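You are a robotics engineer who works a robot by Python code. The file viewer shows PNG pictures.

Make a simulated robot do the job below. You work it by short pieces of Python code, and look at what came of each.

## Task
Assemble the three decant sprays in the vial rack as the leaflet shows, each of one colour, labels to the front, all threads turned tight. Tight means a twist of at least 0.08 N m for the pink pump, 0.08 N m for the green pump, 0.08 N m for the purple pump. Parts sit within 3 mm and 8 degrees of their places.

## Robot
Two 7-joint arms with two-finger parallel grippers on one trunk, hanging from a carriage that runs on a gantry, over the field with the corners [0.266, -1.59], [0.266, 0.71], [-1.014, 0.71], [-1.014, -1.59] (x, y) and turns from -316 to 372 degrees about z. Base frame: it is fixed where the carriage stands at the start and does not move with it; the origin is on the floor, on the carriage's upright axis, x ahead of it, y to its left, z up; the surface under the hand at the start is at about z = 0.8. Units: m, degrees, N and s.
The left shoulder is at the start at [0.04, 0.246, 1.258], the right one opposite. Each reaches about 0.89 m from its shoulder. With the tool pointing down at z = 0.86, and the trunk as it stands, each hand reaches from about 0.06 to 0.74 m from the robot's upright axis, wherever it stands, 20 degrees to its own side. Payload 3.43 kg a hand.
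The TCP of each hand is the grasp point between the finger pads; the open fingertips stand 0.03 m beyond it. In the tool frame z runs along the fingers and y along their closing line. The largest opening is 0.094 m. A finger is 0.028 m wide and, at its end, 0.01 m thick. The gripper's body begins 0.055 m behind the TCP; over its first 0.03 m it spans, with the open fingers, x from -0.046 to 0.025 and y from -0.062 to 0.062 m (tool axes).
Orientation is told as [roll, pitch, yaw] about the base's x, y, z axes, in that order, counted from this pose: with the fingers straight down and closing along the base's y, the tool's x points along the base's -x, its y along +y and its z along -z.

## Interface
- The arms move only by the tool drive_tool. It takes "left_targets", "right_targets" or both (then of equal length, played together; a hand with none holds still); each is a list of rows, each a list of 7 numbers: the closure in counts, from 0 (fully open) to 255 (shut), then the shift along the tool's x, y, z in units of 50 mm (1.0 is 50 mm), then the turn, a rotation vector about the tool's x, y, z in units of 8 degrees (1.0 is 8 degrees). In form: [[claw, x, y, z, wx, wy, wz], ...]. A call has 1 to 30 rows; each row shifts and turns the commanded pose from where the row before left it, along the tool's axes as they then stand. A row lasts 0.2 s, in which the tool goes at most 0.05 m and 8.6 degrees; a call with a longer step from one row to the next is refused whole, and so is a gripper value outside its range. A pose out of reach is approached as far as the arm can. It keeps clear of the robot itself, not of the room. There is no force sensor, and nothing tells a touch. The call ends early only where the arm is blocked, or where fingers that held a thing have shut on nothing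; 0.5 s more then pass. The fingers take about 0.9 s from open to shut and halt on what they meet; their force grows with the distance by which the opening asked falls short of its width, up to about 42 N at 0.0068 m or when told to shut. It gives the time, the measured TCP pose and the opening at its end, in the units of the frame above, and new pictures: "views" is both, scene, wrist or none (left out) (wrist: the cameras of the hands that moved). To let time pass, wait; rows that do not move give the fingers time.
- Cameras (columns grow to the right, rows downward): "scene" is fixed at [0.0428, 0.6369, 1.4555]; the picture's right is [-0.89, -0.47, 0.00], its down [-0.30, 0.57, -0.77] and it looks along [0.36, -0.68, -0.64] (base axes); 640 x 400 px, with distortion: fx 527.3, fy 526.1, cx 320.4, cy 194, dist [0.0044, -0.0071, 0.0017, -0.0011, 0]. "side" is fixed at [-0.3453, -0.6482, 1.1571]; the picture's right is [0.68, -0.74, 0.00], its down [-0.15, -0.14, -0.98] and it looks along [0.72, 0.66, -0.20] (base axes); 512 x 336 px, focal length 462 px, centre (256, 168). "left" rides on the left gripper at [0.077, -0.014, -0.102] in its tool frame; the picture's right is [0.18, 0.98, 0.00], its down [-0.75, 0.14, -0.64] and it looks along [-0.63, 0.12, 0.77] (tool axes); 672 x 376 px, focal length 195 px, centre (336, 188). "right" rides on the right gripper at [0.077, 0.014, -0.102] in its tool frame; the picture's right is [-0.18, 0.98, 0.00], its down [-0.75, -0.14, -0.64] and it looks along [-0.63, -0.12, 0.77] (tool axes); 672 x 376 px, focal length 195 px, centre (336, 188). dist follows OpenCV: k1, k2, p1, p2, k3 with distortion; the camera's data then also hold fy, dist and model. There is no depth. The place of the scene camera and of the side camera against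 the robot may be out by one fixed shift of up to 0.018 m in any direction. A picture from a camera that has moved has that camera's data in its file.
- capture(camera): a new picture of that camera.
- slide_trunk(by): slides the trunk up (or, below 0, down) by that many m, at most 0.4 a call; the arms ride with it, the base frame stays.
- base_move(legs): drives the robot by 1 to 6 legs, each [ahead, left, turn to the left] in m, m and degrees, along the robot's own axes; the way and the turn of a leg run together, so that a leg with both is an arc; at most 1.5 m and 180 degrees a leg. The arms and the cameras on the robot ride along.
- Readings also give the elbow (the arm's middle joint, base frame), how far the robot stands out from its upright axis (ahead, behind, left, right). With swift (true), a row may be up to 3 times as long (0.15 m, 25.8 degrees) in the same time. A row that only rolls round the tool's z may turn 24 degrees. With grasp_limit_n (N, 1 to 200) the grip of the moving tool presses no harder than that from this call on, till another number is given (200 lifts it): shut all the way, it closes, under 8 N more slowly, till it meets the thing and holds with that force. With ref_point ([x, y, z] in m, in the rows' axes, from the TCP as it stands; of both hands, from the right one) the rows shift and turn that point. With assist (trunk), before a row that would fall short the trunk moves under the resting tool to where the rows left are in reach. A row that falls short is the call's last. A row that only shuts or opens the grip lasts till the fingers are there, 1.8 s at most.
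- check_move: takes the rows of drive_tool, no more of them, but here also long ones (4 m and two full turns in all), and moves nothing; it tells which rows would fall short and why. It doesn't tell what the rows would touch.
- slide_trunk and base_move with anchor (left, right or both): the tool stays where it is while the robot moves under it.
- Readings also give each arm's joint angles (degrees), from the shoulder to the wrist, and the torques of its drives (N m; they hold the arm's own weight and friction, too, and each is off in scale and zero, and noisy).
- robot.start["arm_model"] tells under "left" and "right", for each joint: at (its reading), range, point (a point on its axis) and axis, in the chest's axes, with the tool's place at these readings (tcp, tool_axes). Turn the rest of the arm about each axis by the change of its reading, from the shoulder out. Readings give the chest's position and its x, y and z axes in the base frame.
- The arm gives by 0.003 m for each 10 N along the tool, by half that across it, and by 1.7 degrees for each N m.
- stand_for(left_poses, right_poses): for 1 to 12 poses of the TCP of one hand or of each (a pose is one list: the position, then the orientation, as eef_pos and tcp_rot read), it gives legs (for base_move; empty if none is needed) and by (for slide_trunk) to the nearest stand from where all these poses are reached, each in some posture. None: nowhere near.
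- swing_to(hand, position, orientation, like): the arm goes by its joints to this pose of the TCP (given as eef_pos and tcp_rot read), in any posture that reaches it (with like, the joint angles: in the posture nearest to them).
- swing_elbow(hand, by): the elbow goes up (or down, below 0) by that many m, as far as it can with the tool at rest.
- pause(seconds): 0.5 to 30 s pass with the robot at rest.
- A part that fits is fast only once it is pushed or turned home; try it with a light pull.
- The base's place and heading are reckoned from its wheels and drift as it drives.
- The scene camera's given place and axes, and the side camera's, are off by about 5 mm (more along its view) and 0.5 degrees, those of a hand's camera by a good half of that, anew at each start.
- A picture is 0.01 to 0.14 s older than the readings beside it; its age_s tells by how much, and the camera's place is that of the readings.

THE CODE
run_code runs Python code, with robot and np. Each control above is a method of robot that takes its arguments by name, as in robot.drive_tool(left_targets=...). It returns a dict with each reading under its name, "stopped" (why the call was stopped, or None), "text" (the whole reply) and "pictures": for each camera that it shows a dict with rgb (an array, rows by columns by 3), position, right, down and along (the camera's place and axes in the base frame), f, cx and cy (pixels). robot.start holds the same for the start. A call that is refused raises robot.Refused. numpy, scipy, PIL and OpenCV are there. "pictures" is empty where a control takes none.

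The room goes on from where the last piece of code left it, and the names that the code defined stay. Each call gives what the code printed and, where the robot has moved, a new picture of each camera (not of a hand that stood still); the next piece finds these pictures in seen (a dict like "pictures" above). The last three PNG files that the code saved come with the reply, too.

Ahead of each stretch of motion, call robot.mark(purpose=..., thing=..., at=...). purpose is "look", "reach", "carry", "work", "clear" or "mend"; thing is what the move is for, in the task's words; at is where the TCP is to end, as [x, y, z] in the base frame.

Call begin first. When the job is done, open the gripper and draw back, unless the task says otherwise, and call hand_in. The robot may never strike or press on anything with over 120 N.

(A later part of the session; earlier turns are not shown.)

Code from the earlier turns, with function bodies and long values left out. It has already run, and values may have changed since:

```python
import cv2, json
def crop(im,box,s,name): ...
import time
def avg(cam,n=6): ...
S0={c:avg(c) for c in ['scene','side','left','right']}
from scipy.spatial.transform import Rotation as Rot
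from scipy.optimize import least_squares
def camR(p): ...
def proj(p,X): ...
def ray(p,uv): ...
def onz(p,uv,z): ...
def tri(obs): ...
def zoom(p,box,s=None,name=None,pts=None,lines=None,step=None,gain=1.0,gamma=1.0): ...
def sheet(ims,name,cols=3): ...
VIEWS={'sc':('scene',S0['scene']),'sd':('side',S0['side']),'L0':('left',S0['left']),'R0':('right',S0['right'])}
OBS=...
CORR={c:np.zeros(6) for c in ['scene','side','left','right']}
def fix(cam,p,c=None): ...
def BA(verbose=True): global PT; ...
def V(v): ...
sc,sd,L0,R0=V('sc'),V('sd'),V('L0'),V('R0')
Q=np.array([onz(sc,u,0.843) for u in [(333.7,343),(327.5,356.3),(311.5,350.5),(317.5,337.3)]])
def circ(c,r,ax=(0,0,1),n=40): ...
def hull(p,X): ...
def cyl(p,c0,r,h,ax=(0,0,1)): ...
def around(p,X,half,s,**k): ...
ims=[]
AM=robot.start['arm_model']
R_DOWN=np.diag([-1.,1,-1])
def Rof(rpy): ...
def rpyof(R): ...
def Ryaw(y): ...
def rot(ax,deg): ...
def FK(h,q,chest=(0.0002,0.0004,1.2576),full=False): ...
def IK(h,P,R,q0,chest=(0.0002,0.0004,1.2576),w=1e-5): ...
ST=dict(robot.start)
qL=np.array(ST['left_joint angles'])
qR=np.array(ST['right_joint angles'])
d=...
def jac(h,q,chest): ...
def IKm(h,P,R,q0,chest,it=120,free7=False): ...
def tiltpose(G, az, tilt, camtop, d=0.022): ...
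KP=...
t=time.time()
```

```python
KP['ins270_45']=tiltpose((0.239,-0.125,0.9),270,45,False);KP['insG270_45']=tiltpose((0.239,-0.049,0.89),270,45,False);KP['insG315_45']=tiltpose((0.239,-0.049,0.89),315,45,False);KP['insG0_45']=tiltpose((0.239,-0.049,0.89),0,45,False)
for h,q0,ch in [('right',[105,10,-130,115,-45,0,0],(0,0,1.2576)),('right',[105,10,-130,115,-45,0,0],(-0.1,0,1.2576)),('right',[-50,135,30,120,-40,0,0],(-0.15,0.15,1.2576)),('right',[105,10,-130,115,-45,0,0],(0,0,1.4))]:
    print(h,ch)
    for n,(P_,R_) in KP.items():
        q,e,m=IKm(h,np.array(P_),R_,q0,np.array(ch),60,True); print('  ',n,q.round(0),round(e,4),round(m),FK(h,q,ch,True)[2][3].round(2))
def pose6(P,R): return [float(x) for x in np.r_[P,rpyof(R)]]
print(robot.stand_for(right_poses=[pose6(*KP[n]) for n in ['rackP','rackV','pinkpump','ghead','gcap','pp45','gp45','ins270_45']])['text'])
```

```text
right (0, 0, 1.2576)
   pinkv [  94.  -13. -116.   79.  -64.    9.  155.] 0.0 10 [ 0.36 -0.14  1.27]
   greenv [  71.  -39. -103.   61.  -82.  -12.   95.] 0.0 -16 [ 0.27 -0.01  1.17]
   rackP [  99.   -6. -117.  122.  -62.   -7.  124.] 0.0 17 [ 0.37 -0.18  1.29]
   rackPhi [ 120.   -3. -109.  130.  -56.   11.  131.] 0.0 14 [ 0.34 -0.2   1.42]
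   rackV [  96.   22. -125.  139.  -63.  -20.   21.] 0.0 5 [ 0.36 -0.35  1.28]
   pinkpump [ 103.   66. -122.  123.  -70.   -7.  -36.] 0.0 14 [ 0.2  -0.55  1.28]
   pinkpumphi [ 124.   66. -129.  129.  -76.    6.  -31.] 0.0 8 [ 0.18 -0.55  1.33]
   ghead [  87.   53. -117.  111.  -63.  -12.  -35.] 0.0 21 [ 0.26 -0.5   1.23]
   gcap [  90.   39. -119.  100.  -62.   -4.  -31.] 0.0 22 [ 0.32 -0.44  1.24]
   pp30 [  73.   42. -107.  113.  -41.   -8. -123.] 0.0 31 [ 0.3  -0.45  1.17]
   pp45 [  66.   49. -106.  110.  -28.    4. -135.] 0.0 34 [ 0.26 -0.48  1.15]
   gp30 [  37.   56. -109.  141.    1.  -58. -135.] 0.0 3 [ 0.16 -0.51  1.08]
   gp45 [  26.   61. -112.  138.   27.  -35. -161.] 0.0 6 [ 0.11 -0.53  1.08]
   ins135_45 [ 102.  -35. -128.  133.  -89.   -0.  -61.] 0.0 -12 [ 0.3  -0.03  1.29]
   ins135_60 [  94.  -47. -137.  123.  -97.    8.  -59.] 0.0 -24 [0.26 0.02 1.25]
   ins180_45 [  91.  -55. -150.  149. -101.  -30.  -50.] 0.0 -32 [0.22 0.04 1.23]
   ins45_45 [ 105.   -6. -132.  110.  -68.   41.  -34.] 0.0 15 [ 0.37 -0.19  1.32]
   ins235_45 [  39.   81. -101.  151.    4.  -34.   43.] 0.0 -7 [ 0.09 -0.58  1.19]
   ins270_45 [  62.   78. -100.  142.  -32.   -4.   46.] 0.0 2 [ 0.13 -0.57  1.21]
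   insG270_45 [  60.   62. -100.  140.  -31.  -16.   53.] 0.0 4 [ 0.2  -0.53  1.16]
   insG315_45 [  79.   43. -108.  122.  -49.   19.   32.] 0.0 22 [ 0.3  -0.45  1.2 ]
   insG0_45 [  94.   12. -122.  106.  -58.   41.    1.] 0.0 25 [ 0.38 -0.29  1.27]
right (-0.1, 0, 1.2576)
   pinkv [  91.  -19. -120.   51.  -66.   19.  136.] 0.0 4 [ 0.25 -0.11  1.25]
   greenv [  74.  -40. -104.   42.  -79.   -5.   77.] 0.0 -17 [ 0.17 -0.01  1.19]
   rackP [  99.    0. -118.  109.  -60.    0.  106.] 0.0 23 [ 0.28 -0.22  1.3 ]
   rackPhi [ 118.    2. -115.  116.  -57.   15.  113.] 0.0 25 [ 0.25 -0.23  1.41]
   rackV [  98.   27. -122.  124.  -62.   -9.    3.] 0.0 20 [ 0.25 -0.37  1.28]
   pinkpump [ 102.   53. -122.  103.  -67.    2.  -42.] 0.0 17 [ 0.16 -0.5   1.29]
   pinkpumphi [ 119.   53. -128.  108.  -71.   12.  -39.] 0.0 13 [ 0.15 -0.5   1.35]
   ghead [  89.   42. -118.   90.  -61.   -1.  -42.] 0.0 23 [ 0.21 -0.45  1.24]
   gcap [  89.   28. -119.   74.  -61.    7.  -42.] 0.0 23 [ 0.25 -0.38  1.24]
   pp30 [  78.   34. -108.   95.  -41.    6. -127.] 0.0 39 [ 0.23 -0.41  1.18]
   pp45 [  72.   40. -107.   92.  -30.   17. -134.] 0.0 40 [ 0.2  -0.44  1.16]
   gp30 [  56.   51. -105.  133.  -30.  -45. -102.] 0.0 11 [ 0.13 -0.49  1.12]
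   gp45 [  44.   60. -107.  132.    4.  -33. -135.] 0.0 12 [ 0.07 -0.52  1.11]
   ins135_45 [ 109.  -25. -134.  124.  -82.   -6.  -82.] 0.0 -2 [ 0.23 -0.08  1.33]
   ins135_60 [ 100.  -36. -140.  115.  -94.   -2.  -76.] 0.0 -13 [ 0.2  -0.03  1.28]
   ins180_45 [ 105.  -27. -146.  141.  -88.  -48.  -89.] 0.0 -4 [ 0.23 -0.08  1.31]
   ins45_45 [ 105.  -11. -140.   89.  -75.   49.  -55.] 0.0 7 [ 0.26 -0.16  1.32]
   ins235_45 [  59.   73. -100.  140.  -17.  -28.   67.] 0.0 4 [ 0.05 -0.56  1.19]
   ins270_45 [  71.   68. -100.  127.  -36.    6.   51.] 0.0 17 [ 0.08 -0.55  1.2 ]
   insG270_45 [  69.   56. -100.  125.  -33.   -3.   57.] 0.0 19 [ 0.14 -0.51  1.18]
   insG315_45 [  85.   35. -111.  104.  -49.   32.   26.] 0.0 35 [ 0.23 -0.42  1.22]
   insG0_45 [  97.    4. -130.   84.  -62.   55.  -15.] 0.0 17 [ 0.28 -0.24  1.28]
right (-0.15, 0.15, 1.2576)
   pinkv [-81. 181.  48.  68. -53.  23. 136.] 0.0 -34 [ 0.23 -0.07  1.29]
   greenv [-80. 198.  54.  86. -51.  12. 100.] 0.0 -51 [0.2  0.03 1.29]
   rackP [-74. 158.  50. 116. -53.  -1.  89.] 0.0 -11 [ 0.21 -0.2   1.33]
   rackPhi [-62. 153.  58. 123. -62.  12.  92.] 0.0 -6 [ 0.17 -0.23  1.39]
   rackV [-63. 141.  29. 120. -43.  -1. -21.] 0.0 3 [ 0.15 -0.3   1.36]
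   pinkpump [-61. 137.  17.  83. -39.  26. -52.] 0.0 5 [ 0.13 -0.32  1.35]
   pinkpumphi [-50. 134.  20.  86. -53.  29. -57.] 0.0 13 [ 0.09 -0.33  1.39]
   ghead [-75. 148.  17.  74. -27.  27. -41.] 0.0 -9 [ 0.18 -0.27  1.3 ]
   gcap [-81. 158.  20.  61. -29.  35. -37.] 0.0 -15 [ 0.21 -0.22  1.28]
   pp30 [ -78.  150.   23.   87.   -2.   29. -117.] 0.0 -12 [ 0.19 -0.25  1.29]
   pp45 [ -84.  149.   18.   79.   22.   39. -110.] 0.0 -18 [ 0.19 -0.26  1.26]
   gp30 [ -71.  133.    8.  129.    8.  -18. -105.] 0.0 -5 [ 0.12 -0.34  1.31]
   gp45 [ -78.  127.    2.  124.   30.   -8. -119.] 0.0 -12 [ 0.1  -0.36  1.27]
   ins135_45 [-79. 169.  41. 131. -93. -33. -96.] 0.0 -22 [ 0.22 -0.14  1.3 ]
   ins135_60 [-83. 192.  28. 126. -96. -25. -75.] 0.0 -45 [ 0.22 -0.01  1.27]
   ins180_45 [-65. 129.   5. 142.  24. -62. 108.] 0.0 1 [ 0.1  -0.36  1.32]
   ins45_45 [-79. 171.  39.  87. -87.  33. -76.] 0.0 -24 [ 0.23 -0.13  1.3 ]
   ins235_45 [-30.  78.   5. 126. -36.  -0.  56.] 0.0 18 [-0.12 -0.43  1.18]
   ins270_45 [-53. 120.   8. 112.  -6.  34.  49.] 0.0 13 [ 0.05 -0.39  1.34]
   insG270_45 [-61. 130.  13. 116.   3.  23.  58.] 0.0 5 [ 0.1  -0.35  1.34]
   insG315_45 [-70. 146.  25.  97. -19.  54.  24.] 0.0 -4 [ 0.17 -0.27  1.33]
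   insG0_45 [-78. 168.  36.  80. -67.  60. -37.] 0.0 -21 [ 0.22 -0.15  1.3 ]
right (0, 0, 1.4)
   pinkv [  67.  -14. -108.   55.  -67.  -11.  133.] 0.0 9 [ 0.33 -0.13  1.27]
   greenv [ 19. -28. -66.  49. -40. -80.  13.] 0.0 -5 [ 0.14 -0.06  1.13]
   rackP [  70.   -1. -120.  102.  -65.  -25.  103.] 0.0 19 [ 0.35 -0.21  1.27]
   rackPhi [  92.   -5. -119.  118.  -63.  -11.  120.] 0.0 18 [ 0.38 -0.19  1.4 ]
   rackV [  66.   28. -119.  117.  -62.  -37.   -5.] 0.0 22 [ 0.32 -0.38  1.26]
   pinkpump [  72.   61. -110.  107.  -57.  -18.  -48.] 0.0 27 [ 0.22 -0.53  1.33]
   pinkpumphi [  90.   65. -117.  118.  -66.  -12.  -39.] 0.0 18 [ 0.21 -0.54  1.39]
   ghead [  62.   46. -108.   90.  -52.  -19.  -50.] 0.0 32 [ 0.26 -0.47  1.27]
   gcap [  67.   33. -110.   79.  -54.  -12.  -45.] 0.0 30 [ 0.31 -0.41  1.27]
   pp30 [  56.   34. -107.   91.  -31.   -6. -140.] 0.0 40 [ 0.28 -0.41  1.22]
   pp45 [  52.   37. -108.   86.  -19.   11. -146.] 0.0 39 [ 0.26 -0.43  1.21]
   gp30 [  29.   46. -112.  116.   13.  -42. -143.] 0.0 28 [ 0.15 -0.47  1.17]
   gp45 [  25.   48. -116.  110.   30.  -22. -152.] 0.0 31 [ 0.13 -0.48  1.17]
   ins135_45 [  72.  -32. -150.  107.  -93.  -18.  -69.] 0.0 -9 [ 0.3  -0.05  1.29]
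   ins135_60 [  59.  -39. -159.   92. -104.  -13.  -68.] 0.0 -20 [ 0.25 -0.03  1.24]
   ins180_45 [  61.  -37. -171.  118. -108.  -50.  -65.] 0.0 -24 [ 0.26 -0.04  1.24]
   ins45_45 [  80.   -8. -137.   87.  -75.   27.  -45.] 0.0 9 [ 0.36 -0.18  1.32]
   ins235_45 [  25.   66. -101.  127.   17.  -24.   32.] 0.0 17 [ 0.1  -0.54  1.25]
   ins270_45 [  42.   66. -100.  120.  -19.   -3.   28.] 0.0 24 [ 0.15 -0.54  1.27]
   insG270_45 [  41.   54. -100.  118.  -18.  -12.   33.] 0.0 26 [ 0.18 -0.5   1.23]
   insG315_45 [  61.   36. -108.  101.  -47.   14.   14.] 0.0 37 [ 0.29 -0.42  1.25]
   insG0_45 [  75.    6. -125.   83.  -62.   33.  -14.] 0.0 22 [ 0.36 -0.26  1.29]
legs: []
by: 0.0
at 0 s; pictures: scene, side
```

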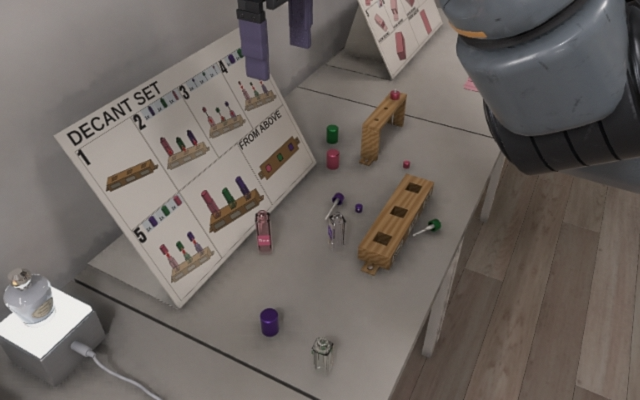

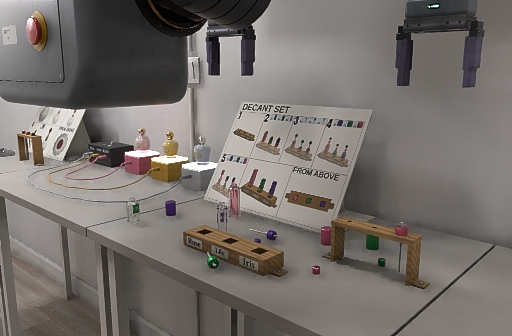

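```python
from scipy.spatial.transform import Slerp
CMD={'left':[np.array([0.3813,0.0904,1.1695]),Ryaw(0)],'right':[np.array([0.3961,-0.3587,1.1551]),Ryaw(0)]}
CLAW={'left':0.,'right':0.}
LOG=[]
def cl(w): return float(np.clip(255*(1-w/0.094),0,255))
def lerp(A,B,t): return (A[0]+(B[0]-A[0])*t, Rot.from_rotvec(t*Rot.from_matrix(B[1]@A[1].T).as_rotvec()).as_matrix()@A[1])
def ang(A,B): return np.degrees(Rot.from_matrix(B@A.T).magnitude())
def plan(h,wps,v=0.04,w=8.0,blend=0.04,ramp=1.5,start=None):
    W=[tuple(start or CMD[h])]+[(np.array(p,float),r) for p,r in wps]
    D=[W[0]]
    def line(A,B): D.extend(lerp(A,B,t) for t in np.linspace(0,1,25)[1:])
    for i in range(1,len(W)-1):
        f=lambda A,B:min(0.5,blend/max(1e-6,np.linalg.norm(A[0]-B[0])))
        a=lerp(W[i],W[i-1],f(W[i],W[i-1]));b=lerp(W[i],W[i+1],f(W[i],W[i+1])); line(D[-1],a)
        D.extend(lerp(lerp(a,W[i],t),lerp(W[i],b,t),t) for t in np.linspace(0,1,15)[1:])
    line(D[-1],W[-1])
    s=np.r_[0,np.cumsum([max(np.linalg.norm(B[0]-A[0])/v,ang(A[1],B[1])/w,1e-9) for A,B in zip(D,D[1:])])]
    n=1
    while True:
        k=np.arange(n)+.5; sp=np.minimum(1,np.minimum(k,n-k)/ramp+0.1)
        if sp.sum()>=s[-1]: break
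        n+=1
    out=[]
    for x in np.cumsum(sp)/sp.sum()*s[-1]:
        j=min(len(D)-2,np.searchsorted(s,x)-1); out.append(lerp(D[j],D[j+1],min(1,(x-s[j])/(s[j+1]-s[j]))))
    return out
def torows(h,poses,claw=None,cfrom=0.0):
    P,R=CMD[h];rows=[];n=len(poses)
    for i,(p,r) in enumerate(poses):
        c=CLAW[h] if (claw is None or i<cfrom*n) else claw
        rows.append([float(x) for x in np.r_[c,R.T@(p-P)/0.05,np.degrees(Rot.from_matrix(R.T@r).as_rotvec())/8]]);P,R=p,r
    return rows
def report(r,hs):
    global ST; ST=r; LOG.append({k:v for k,v in r.items() if k!='pictures'})
    for h in hs:
        P=np.array(r[h+'_eef_pos']);R=Rof(r[h+'_tcp_rot'])
        print(h,'t',r['time'],'pos',P,'rot',r[h+'_tcp_rot'],'err mm',((P-CMD[h][0])*1000).round(1),'deg',np.degrees(Rot.from_matrix(R@CMD[h][1].T).as_rotvec()).round(1),'w',r[h+'_gripper_width'],'chest',r['chest position'][2])
        print('   q',r[h+'_joint angles'],'tau',r[h+'_joint torques'])
    if r['stopped']: print('STOPPED',r['stopped']); print(r['text'])
def play(h,poses,claw=None,cfrom=0.0,**kw):
    rows=torows(h,poses,claw,cfrom)
    for i in range(0,len(rows),30):
        r=robot.drive_tool(**{h+'_targets':rows[i:i+30]},views='none',**kw)
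        CMD[h]=list(poses[min(i+30,len(rows))-1]);CLAW[h]=rows[min(i+30,len(rows))-1][0]
        report(r,[h])
        if r['stopped']: raise RuntimeError('stopped')
    return r
def go(h,wps,claw=None,cfrom=0.0,v=0.04,w=8.0,blend=0.04,**kw): return play(h,plan(h,wps,v,w,blend),claw,cfrom,**kw)
def chk(h,wps,**k):
    ps=plan(h,wps,**k); n=len(ps)
    if n>30: ps=[ps[int(i)] for i in np.linspace(0,n-1,30)]
    print(n,robot.check_move(**{h+'_targets':torows(h,ps)})['text'])
def grip(h,claw,**kw): return play(h,[tuple(CMD[h])],claw,**kw)
def mark(p,t,at): robot.mark(purpose=p,thing=t,at=[round(float(x),4) for x in at])
def snap(name,cam,n=5):
    p=avg(cam,n)
    if cam in CMD: p['cmd']=(CMD[cam][0].copy(),CMD[cam][1].copy()); p['tcp']=(np.array(ST[cam+'_eef_pos']),Rof(ST[cam+'_tcp_rot'])); p['w']=ST[cam+'_gripper_width'];p['q']=ST[cam+'_joint angles'];p['chest']=ST['chest position']
    VIEWS[name]=(cam,p); return V(name)
wp=[((0.412,0.1155,0.95),Ryaw(28))]
chk('left',wp)
mark('reach','pink vial',(0.412,0.1155,0.878))
r=go('left',wp,cl(0.048))
print(r['text'])
L1=snap('L1','left')
print({k:v for k,v in VIEWS['L1'][1].items() if k!='rgb'})
zoom(L1,(200,20,460,240),5,'a.png',gain=1.3)
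```

```text
7 every row is in reach
left t 1.9 pos [0.4125 0.1152 0.9506] rot [0.1, 0.2, 28.2] err mm [ 0.5 -0.3  0.6] deg [-0.   0.2  0.2] w 0.0481 chest 1.2581
   q [117.4, 19.0, -132.5, 116.3, -50.1, 10.3, -150.8] tau [17.83, -0.9, 7.46, -0.24, -0.22, 0.05, -0.01]
time: 1.9
left_eef_pos: [0.4125, 0.1152, 0.9506]
left_tcp_rot: [0.1, 0.2, 28.2]
left_gripper_width: 0.0481
left_joint angles: [117.4, 19.0, -132.5, 116.3, -50.1, 10.3, -150.8]
left_joint torques: [17.83, -0.9, 7.46, -0.24, -0.22, 0.05, -0.01]
left_elbow: [0.3409, 0.3332, 1.391]
right_eef_pos: [0.3969, -0.3595, 1.1552]
right_tcp_rot: [0.0, 0.0, 0.0]
right_gripper_width: 0.0939
right_joint angles: [-14.2, 135.1, 19.6, 121.2, -63.8, 35.9, 143.7]
right_joint torques: [12.29, 8.96, 6.95, -5.46, 0.03, -0.08, 0.06]
right_elbow: [0.1254, -0.4762, 1.4902]
left joints allow a turn about the tool's z of: [20.0, -330.0]
trunk travel left (down, up): [-0.491, 0.29]
robot x, y, heading: [0.0004, 0.0025, 0.3]
stands out: [0.461, 0.094, 0.41, 0.562]
chest position: [0.0003, 0.0003, 1.2581]
chest axes: [[1.0, 0.0, 0.0001], [0.0, 1.0, -0.0001], [-0.0001, 0.0001, 1.0]]
{'position': array([0.352 , 0.0677, 1.0519]), 'right': array([-0.6264,  0.7794,  0.0024]), 'down': array([0.6003, 0.4806, 0.6393]), 'along': array([ 0.4972,  0.402 , -0.7689]), 'f': 194.7, 'cx': 336.0, 'cy': 188.0, 'age_s': 0.078, 'sd': np.float64(4.731221382895036), 'cmd': (array([0.412 , 0.1155, 0.95  ]), array([[-0.8829, -0.4695,  0.    ],
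       [-0.4695,  0.8829,  0.    ],
       [ 0.    ,  0.    , -1.    ]])), 'tcp': (array([0.4125, 0.1152, 0.9506]), array([[-0.8813, -0.4725, -0.0039],
       [-0.4725,  0.8813, -0.0001],
       [ 0.0035,  0.0017, -1.    ]])), 'w': 0.0481, 'q': [117.4, 19.0, -132.5, 116.3, -50.1, 10.3, -150.8], 'chest': [0.0003, 0.0003, 1.2581]}
at 2 s; pictures: scene, left, side, a.png
```

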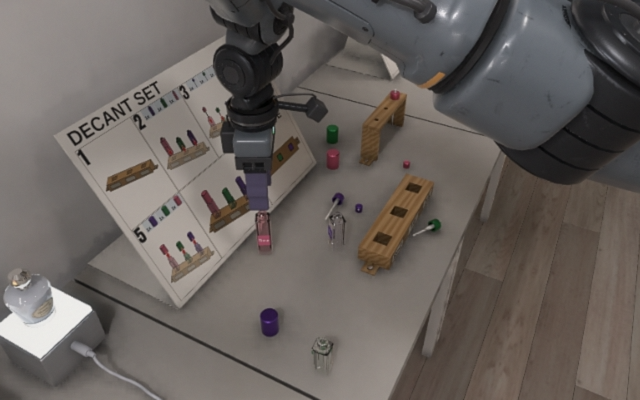

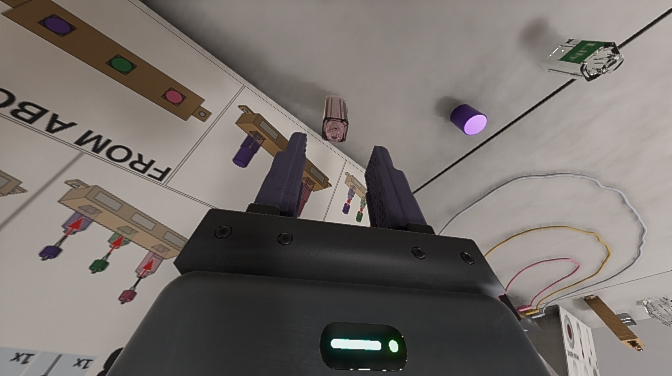

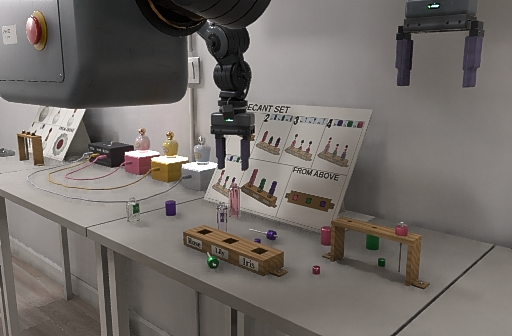

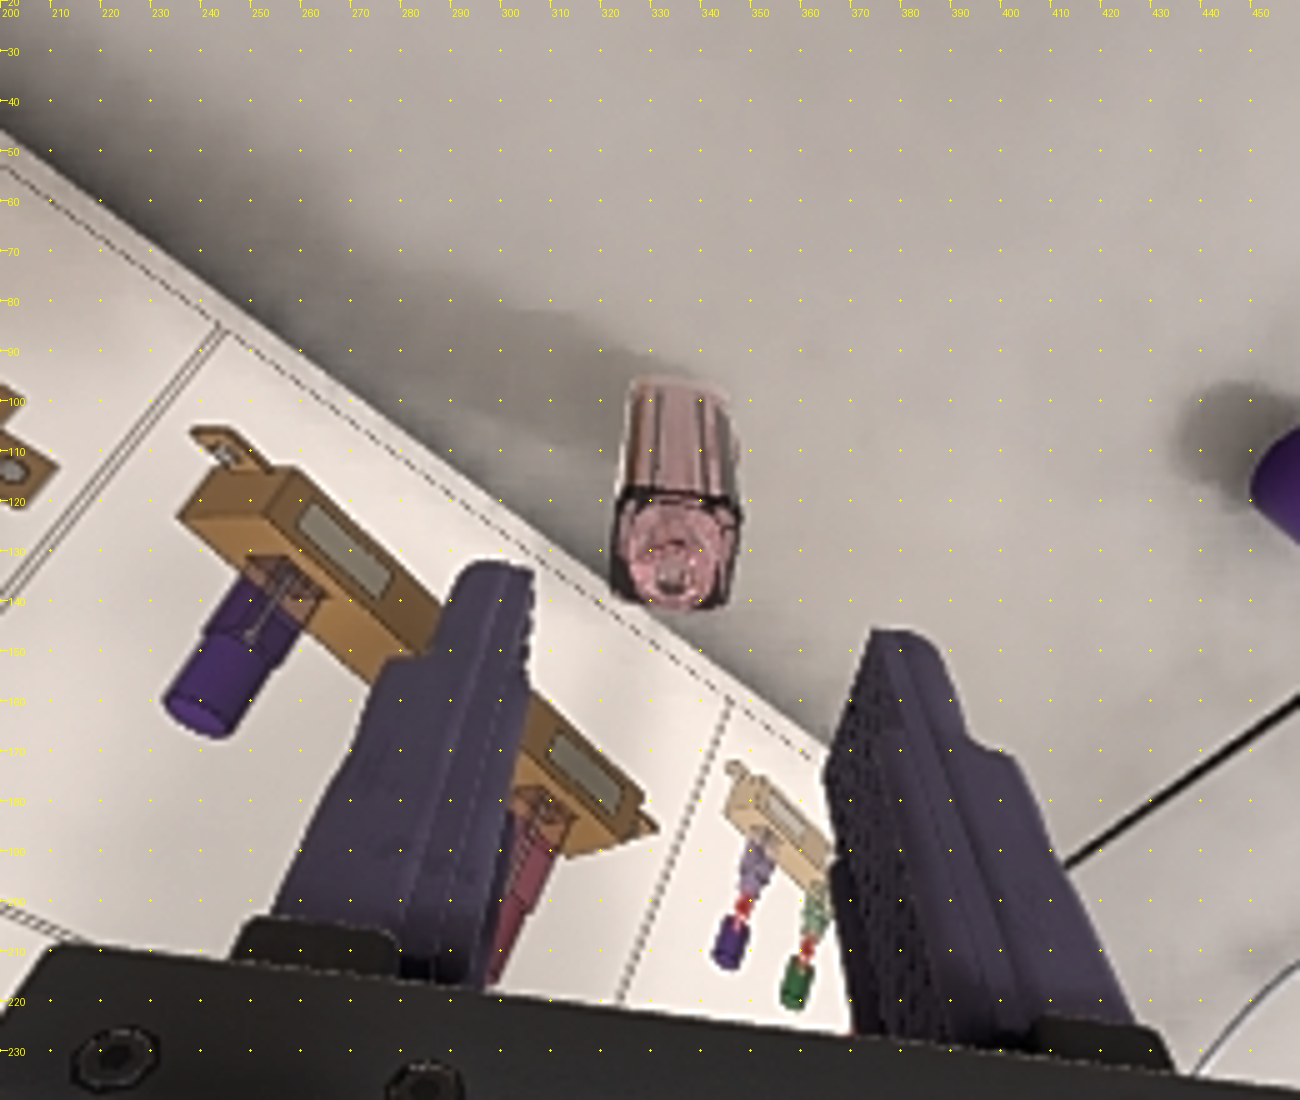

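```python
def boxl(p,c0,R,wx,wy,h):
    c=np.array([[1,1],[1,-1],[-1,-1],[-1,1],[1,1]])*[wx/2,wy/2]
    a=np.c_[c,np.zeros(5)]@R.T+c0;b=np.c_[c,np.full(5,h)]@R.T+c0
    return [proj(p,a),proj(p,b)]+[proj(p,[a[i],b[i]]) for i in range(4)]
def Rz(y): return rot((0,0,1),y)
def viall(p,c0,yaw,H,w=0.022):
    c0=np.array(c0,float)
    return boxl(p,c0,Rz(yaw),w,w,H-0.011)+[proj(p,circ(c0+[0,0,H],0.0065))]
def padl(p,key='tcp'):
    P,R=p[key];w=p['w']
    return [proj(p,np.array([[0.014,s*w/2,-0.02],[0.014,s*w/2,0.03],[-0.014,s*w/2,0.03],[-0.014,s*w/2,-0.02]])@R.T+P) for s in(1,-1)]
TZ=0.7995
zoom(L1,(280,85,400,205),8,'a.png',gain=1.3,lines=viall(L1,(0.412,0.1155,TZ),28,0.083)+padl(L1))
sheet([zoom(L1,(535,25,635,95),8,gain=1.2),zoom(L1,(535,25,635,95),8,gain=1.2,lines=viall(L1,(0.2252,0.2668,TZ),5,0.056))],'b.png',1)
sheet([zoom(L1,(440,95,500,145),10,gain=1.2,lines=[cyl(L1,(0.3201,0.2488,TZ),0.0123,0.0325)]),zoom(L1['rgb'][::-1,::-1].copy(),(470,60,650,210),5)],'c.png',2)
```

```text
at 2 s; pictures: a.png, b.png, c.png
```

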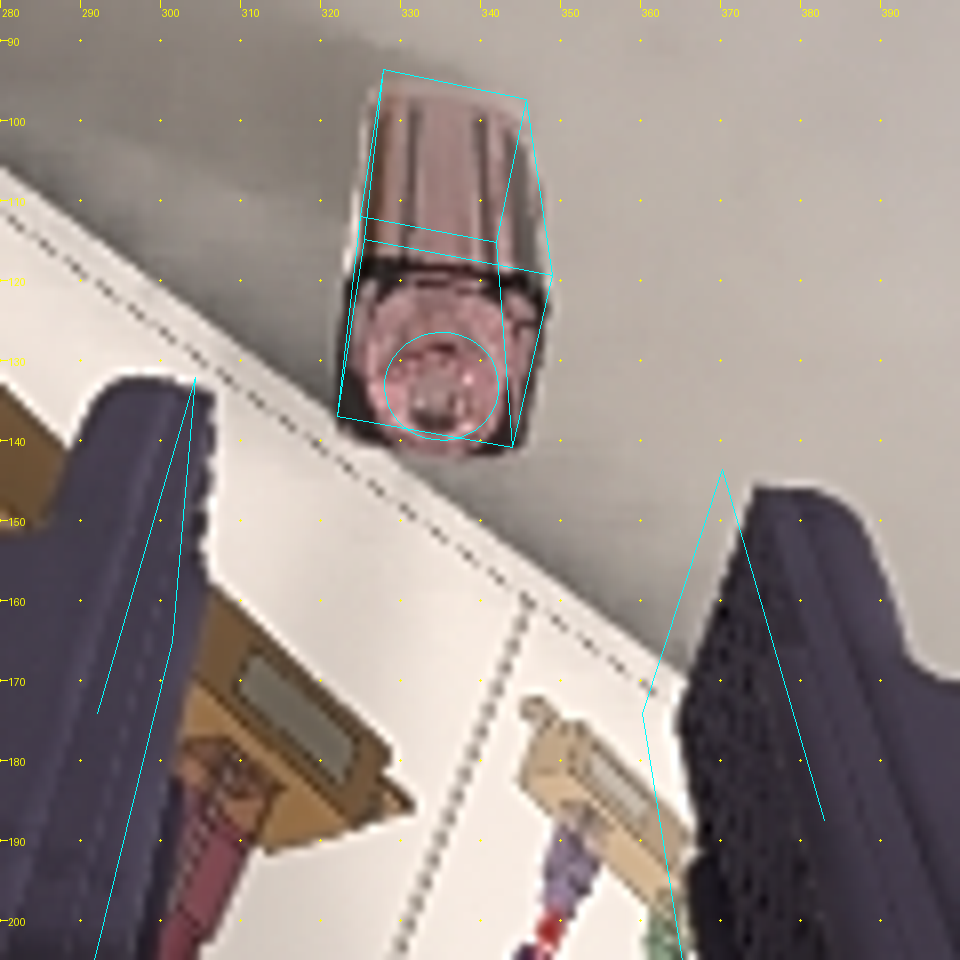

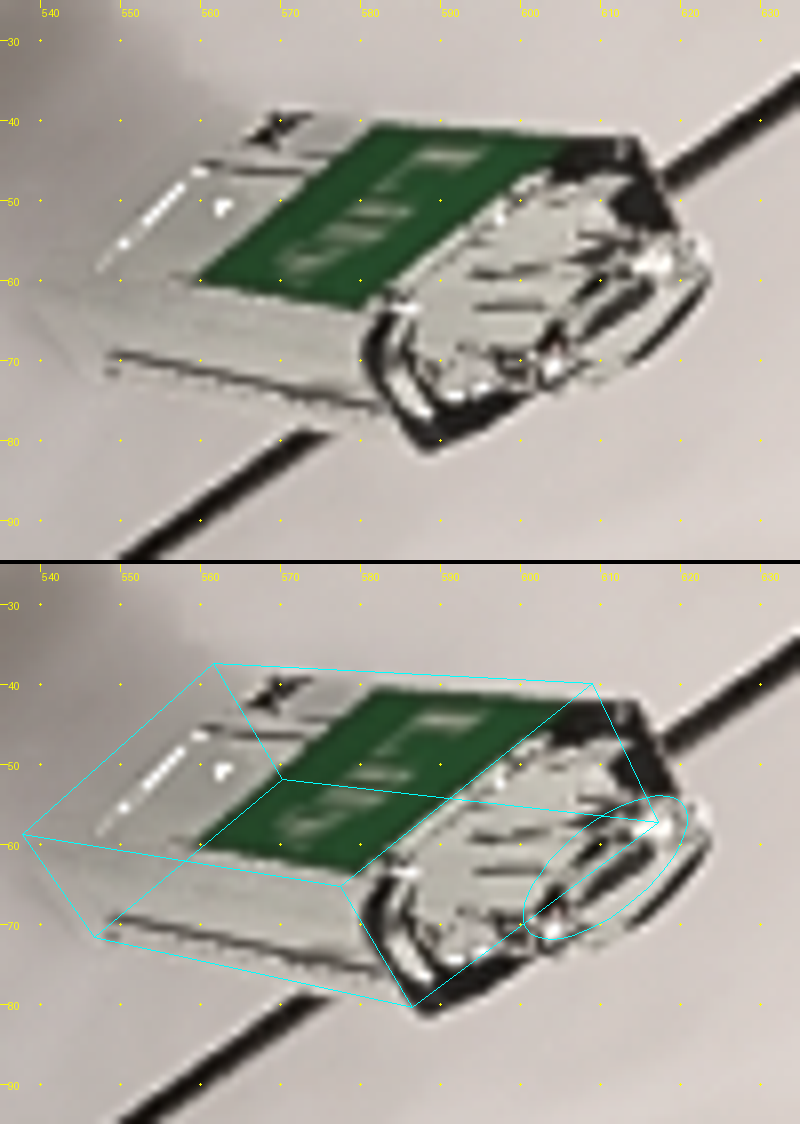

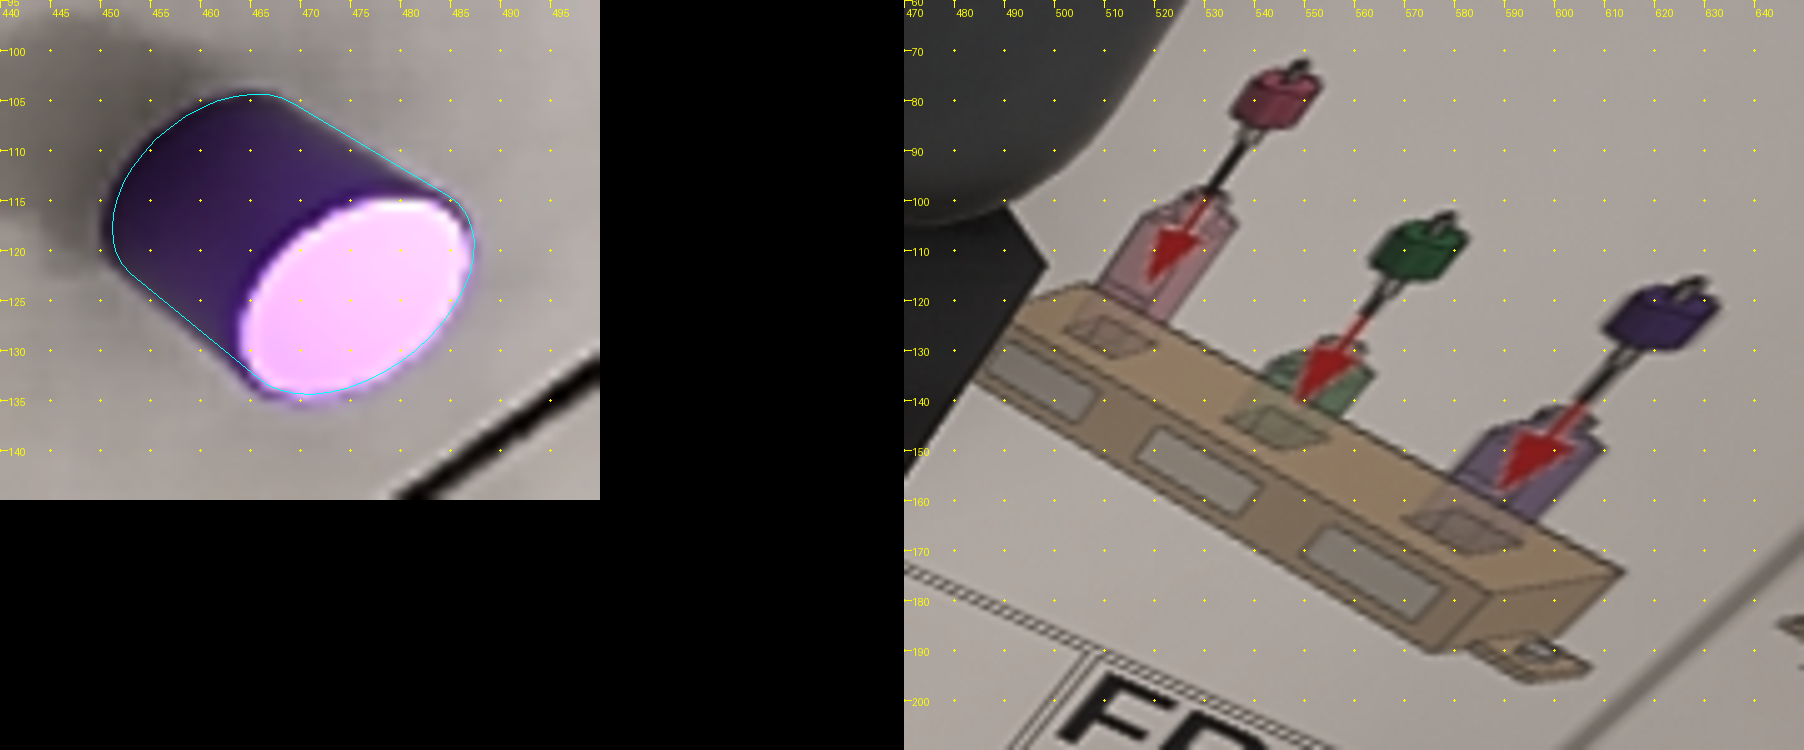

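```python
sheet([zoom(L0,(245,115,295,175),10,gain=1.6),zoom(L0,(385,140,435,200),10,gain=1.6)],'a.png',2)
sheet([zoom(R0,(245,140,295,200),10,gain=1.6),zoom(R0,(380,115,430,175),10,gain=1.6)],'b.png',2)
sc1=snap('sc1','scene');sd1=snap('sd1','side')
for p in (sc1,sd1): p['tcp']=L1['tcp'];p['w']=L1['w']
sheet([zoom(sc1,(230,160,290,220),10,gain=1.5,lines=padl(sc1)),zoom(sd1,(205,120,265,180),10,gain=1.3,lines=padl(sd1))],'c.png',2)
```

```text
at 2 s; pictures: a.png, b.png, c.png
```

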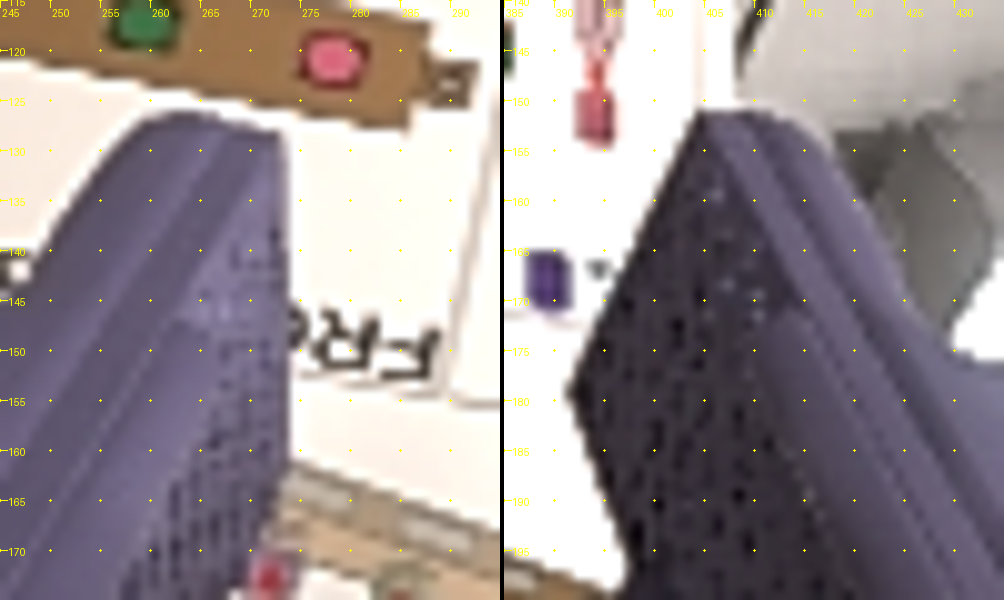

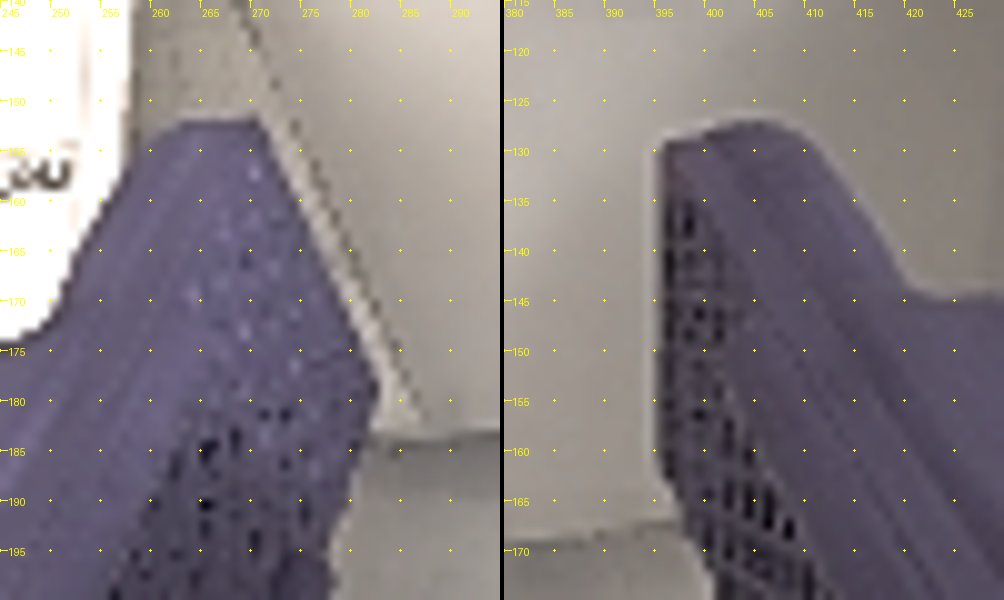

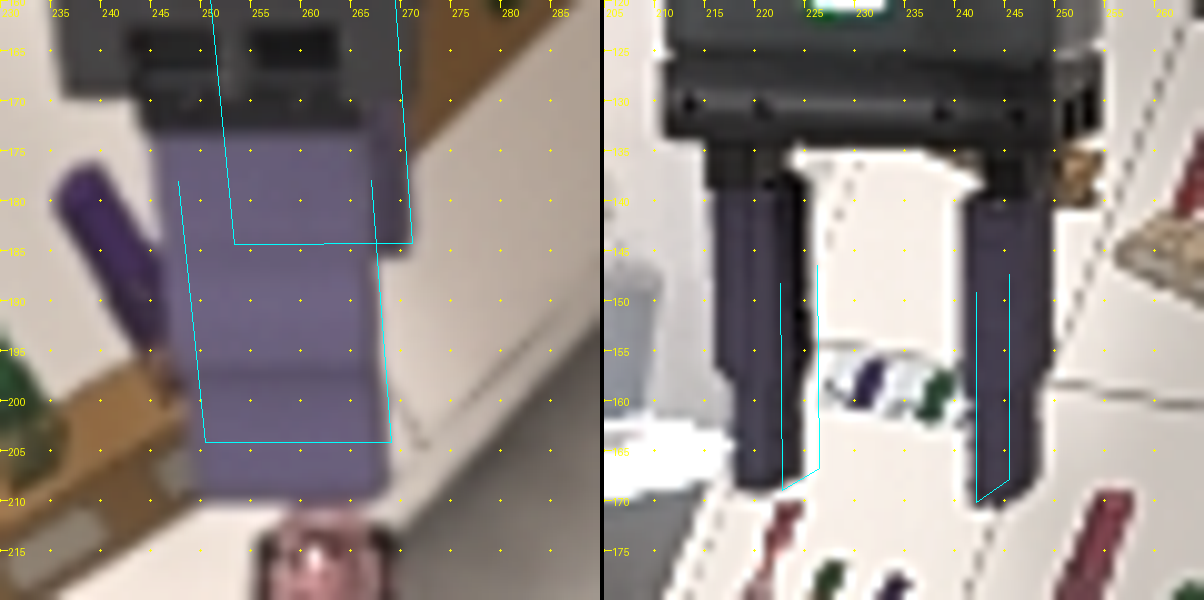

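```python
for n,h in(('L0','left'),('R0','right')):
    p=VIEWS[n][1];s=robot.start;p['tcp']=(np.array(s[h+'_eef_pos']),Rof(s[h+'_tcp_rot']));p['w']=s[h+'_gripper_width'];p['cmd']=FK(h,AM[h]['at'])
MOUNT={'left':(np.array([0.077,-0.014,-0.102]),camR(S0['left'])@VIEWS['L0'][1]['tcp'][1]),'right':(np.array([0.077,0.014,-0.102]),camR(S0['right'])@VIEWS['R0'][1]['tcp'][1])}
def toolpose(cam,p):
    m,Rm=MOUNT[cam]; R=camR(p).T@Rm; Pc=p['position']-R@m
    Pa,Ra=lerp((Pc,R),p['tcp'],0.5); return Pa,Ra
for n in('L0','L1','R0'):
    cam,p=VIEWS[n];m,Rm=MOUNT[cam];R=camR(p).T@Rm; print(n,p['position']-R@m,rpyof(R),p['tcp'][0],rpyof(p['tcp'][1]))
VC={}
def fixv(v,C=None,d=None):
    cam,p=VIEWS[v]; c=CORR[cam] if C is None else C
    if cam not in MOUNT: return fix(cam,p,c)
    if 'tp' not in p: p['tp']=toolpose(cam,p)
    d=VC.get(v,np.zeros(6)) if d is None else d
    P=p['tp'][0]+d[:3];R=Rot.from_rotvec(d[3:]).as_matrix()@p['tp'][1];m,Rm=MOUNT[cam]
    q=dict(p);q['position']=P+R@(m+c[:3]);q['right'],q['down'],q['along']=Rot.from_rotvec(c[3:]).as_matrix()@Rm@R.T;q['tcp']=(P,R);return q
V=fixv
# finger corner observations: (view, pose view, sx, sy, uv)
FOBS=[('L0','L0',1,-1,(273.3,128.3)),('L0','L0',-1,-1,(274,161.5)),('L0','L0',1,1,(404.2,151.2)),('L0','L0',-1,1,(391,179)),
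('L1','L1',1,-1,(306.8,134)),('L1','L1',1,1,(374.2,145.7)),('L1','L1',-1,1,(364.5,174.8)),
('R0','R0',1,-1,(270.5,151.8)),('R0','R0',-1,-1,(283.2,179)),('R0','R0',1,1,(395.8,129.3)),('R0','R0',-1,1,(395.8,162)),
('sd','L1',1,-1,(241.0,170.5)),('sd','L1',-1,1,(225,167.3)),('sc','L1',1,-1,(271.2,185.6))]
OBS['purplecap']['L1']=(475.3,124.6)
OBS['pinkneck']={'sc':(262.6,212.8),'sd':(234,184),'L0':(345.7,100.8),'L1':(334.7,135.0)}
OBS['greenneck']={'sc':(322.8,341.5),'sd':(132.2,198.3),'L1':(613,64)}
OBS['purpleneck']={'sc':(337.5,214.8),'sd':(222,203),'L0':(319.7,24.3)}
FS=np.array([0.014,0.0,0.03])
def BA(verbose=True,show=None):
    global PT,FS
    names=[n for n in OBS if len(OBS[n])>1]; cams=list(CORR)
    vs=sorted({v for n in names for v in OBS[n]}|{f[0] for f in FOBS}|{f[1] for f in FOBS}); wv=[v for v in vs if VIEWS[v][0] in MOUNT]
    X0=[tri([(V(v),uv) for v,uv in OBS[n].items()])[0] for n in names]
    idx={v:[i for i,n in enumerate(names) if v in OBS[n]] for v in vs}; uv={v:np.array([OBS[names[i]][v] for i in idx[v]]).reshape(-1,2) for v in vs}
    o=27+6*len(wv)
    def res(x,det=False):
        C={c:x[6*i:6*i+6] for i,c in enumerate(cams)}; fs=x[24:27]; d={v:x[27+6*i:33+6*i] for i,v in enumerate(wv)}; X=x[o:].reshape(-1,3)
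        W={v:fixv(v,C[VIEWS[v][0]],d.get(v)) for v in vs}
        E={v:proj(W[v],X[idx[v]])-uv[v] for v in vs if idx[v]}
        F=[proj(W[v],W[pv]['tcp'][0]+W[pv]['tcp'][1]@[sx*fs[0],sy*(W[pv]['w']/2+fs[1]),fs[2]])[0]-u for v,pv,sx,sy,u in FOBS]
        if det: return E,F
        r=[e.ravel()/0.3 for e in E.values()]+[np.ravel(F)/0.35,(fs-[0.014,0,0.03])/0.0005]
        for c in cams:
            sp,sr=(0.012,0.5) if c in('scene','side') else (0.0025,0.3)
            r+=[C[c][:3]/sp,np.degrees(C[c][3:])/sr]
        for v in wv: r+=[d[v][:3]/0.0005,np.degrees(d[v][3:])/0.07]
        return np.concatenate(r)
    s=least_squares(res,np.r_[np.concatenate([CORR[c] for c in cams]),FS,np.concatenate([VC.get(v,np.zeros(6)) for v in wv]),np.ravel(X0)],loss='soft_l1',f_scale=2,x_scale=0.003,max_nfev=12)
    for i,c in enumerate(cams): CORR[c]=s.x[6*i:6*i+6]; print(c,(CORR[c][:3]*1000).round(1),np.degrees(CORR[c][3:]).round(2))
    FS=s.x[24:27];print('finger',FS)
    for i,v in enumerate(wv): VC[v]=s.x[27+6*i:33+6*i]
    print({v:(VC[v][:3]*1000).round(1).tolist() for v in wv})
    PT=dict(zip(names,s.x[o:].reshape(-1,3))); E,F=res(s.x,True); print('F',np.round(F,1).tolist())
    for i,n in enumerate(names):
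        e={v:E[v][idx[v].index(i)].round(1).tolist() for v in OBS[n]}; mx=np.abs(list(e.values())).max()
        if (verbose and (show is None or any(k in n for k in show))) or mx>0.7: print(n,PT[n],e if mx>0.5 else '')
CORR['left'][:]=0;CORR['right'][:]=0
t=time.time();BA();print(time.time()-t)
L1=V('L1')
zoom(L1,(280,85,400,205),8,'a.png',gain=1.3,lines=viall(L1,(*PT['pinkneck'][:2],TZ),28,0.083)+padl(L1))
```

```text
L0 [0.3818 0.0901 1.1694] [ 0.1  0.  -0. ] [0.3808 0.0903 1.1694] [0.1 0.  0. ]
L1 [0.4128 0.1164 0.9496] [ 0.1457  0.2192 28.136 ] [0.4125 0.1152 0.9506] [ 0.1  0.2 28.2]
R0 [ 0.395  -0.3579  1.1556] [0. 0. 0.] [ 0.3968 -0.3593  1.1551] [0. 0. 0.]
scene [ 4.8  6.8 21.1] [-0.22 -0.09  0.02]
side [ 4.5 11.3 -3.5] [ 0.01 -0.11  0.16]
left [-1.4 -1.2  4. ] [ 0.46  0.14 -0.06]
right [ 0.6  1.2 -1.5] [-0.17 -0.22 -0.24]
finger [0.0135 0.0005 0.0299]
{'L0': [0.3, 0.0, 0.2], 'L1': [-0.2, -0.1, -0.2], 'R0': [-0.0, 0.1, 0.0]}
F [[0.0, -0.0], [0.1, -0.2], [-0.1, -0.4], [-0.1, 0.2], [0.0, 0.0], [0.2, -0.0], [-0.3, 0.3], [0.1, -0.1], [-0.1, 0.2], [0.2, 0.3], [-0.1, -0.6], [0.2, 0.0], [-0.1, -0.2], [-0.1, 0.0]]
hole1 [ 0.3671 -0.2346  0.8787] 
hole2 [ 0.3671 -0.2848  0.8786] 
pinkstem [ 0.3669 -0.3346  0.8993] 
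screwR [ 0.3671 -0.3752  0.8042] 
screwL [ 0.3665 -0.1943  0.8048] 
pinkcap [ 0.4206 -0.1508  0.8323] 
greencap [ 0.4626 -0.2328  0.8311] 
purplecap [0.3228 0.2463 0.8316] 
ptip [0.3555 0.0093 0.8087] 
pcollar [ 0.3605 -0.0527  0.8089] 
gtip [ 0.2044 -0.025   0.8083] 
gcollar [ 0.1806 -0.0668  0.8083] 
pinkhead [ 0.2884 -0.2184  0.8041] 
purplehead [ 0.3178 -0.0512  0.8037] 
leafBR [ 0.4524 -0.1397  0.804 ] 
leafBL [0.4603 0.2809 0.8034] 
leafTL [0.6101 0.2794 1.0643] 
leafTR [ 0.6016 -0.1417  1.0646] 
rackP [0.242  0.0257 0.8279] 
rackG [ 0.2418 -0.0493  0.8278] 
rackV [ 0.2421 -0.1248  0.8277] 
rackFL [0.2133 0.0598 0.8266] 
rackBL [0.2694 0.0615 0.8276] 
rackFR [ 0.2141 -0.1594  0.8271] 
rackBR [ 0.2696 -0.1598  0.828 ] 
rackFLb [0.2133 0.0595 0.7995] 
standFR [ 0.3493 -0.3629  0.8782] 
standBR [ 0.385  -0.3627  0.8787] 
standFL [ 0.3483 -0.2075  0.8779] {'sc': [-0.7, 0.1], 'sd': [0.2, -0.3], 'R0': [-0.2, -0.4]}
standBL [ 0.3849 -0.2069  0.8781] 
pinkneck [0.4139 0.1139 0.8827] 
greenneck [0.228 0.265 0.856] 
purpleneck [0.3133 0.0498 0.8693] 
0.839026689529419
at 2 s; pictures: a.png
```

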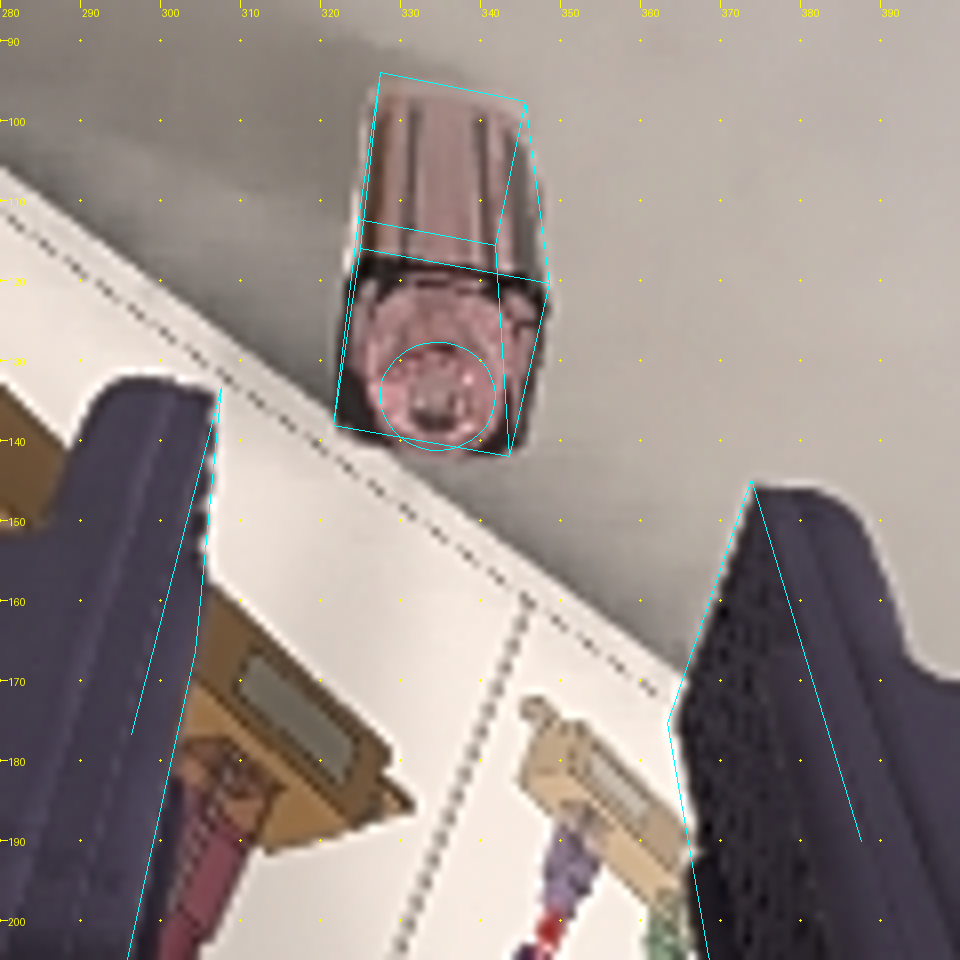

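```python
G=np.array([0.4140,0.1139,0.878])
mark('reach','pink vial',G)
go('left',[(G,Ryaw(29.5))],v=0.03)
grip('left',255,grasp_limit_n=20)
L2=snap('L2','left')
assert 0.017<ST['left_gripper_width']<0.025
mark('carry','pink vial',(0.242,0.0257,0.885))
go('left',[(G+[0,0,0.10],Ryaw(29.5)),((0.242,0.0257,0.978),Ryaw(90)),((0.242,0.0257,0.918),Ryaw(90))],blend=0.04)
L3=snap('L3','left')
for p,n in((L2,'a.png'),(L3,'b.png')):
    P,R=p['tcp']; ls=viall(p,P+R@[0,0,0.0785],rpyof(R)[2],0.083)
    if p is L3: ls+=boxl(p,PT['rackP'],Rz(0),0.0245,0.0245,-0.02)[:1]
    sheet([zoom(p,(290,90,390,220),7,gain=1.3),zoom(p,(290,90,390,220),7,gain=1.3,lines=ls)],n,2)
```

```text
left t 3.1 pos [0.4146 0.1154 0.8791] rot [0.2, 0.0, 29.4] err mm [0.6 1.5 1.1] deg [ 0.2  0.1 -0.1] w 0.0481 chest 1.2581
   q [107.9, 16.1, -135.7, 110.6, -46.8, 3.4, -151.8] tau [18.01, -1.64, 7.33, 0.11, -0.03, 0.08, -0.03]
left t 5.3 pos [0.4141 0.115  0.8789] rot [0.2, 0.0, 29.4] err mm [0.1 1.1 0.9] deg [ 0.2  0.1 -0.1] w 0.0275 chest 1.258
   q [107.9, 16.0, -135.7, 110.7, -46.8, 3.3, -151.7] tau [18.11, -1.81, 7.16, 0.29, -0.14, 0.13, -0.05]
Traceback (most recent call last):
  File "code15", line 7, in <module>
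    assert 0.017<ST['left_gripper_width']<0.025
           ^^^^^^^^^^^^^^^^^^^^^^^^^^^^^^^^^^^^
AssertionError
at 5 s; pictures: scene, left, side
```

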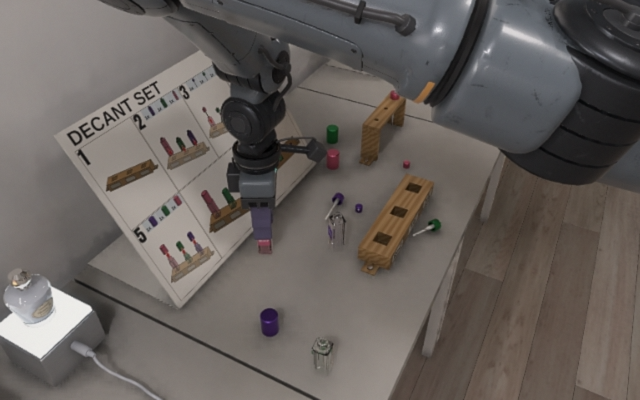

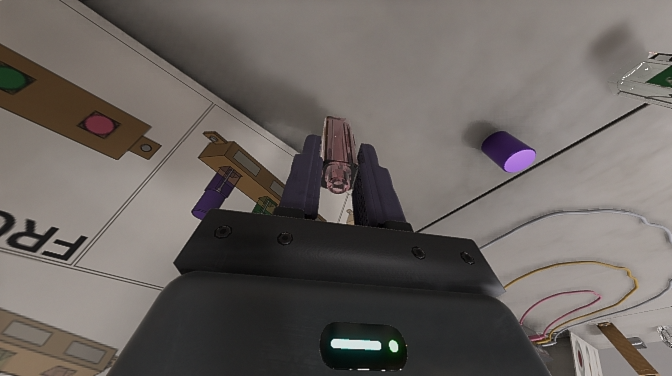

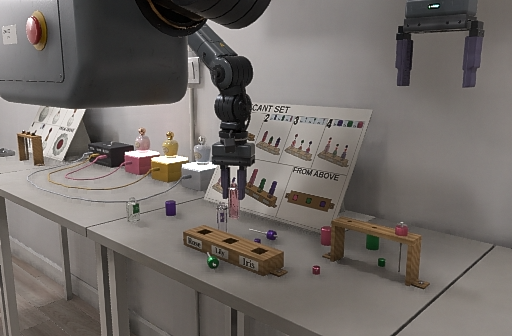

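```python
r=robot.capture(camera='left');print(r.keys());print(r['text'])
L2b=snap('L2b','left')
sheet([zoom(L2,(290,100,390,230),7,gain=1.6),zoom(L2b,(290,100,390,230),7,gain=1.6,lines=padl(L2b))],'a.png',2)
print(L2['tcp'][0],VIEWS['L2'][1]['tcp'][0])
```

```text
dict_keys(['stopped', 'text', 'taken', 'pictures'])
taken
[0.4138 0.1148 0.8786] [0.4141 0.115  0.8789]
at 5 s; pictures: a.png
```

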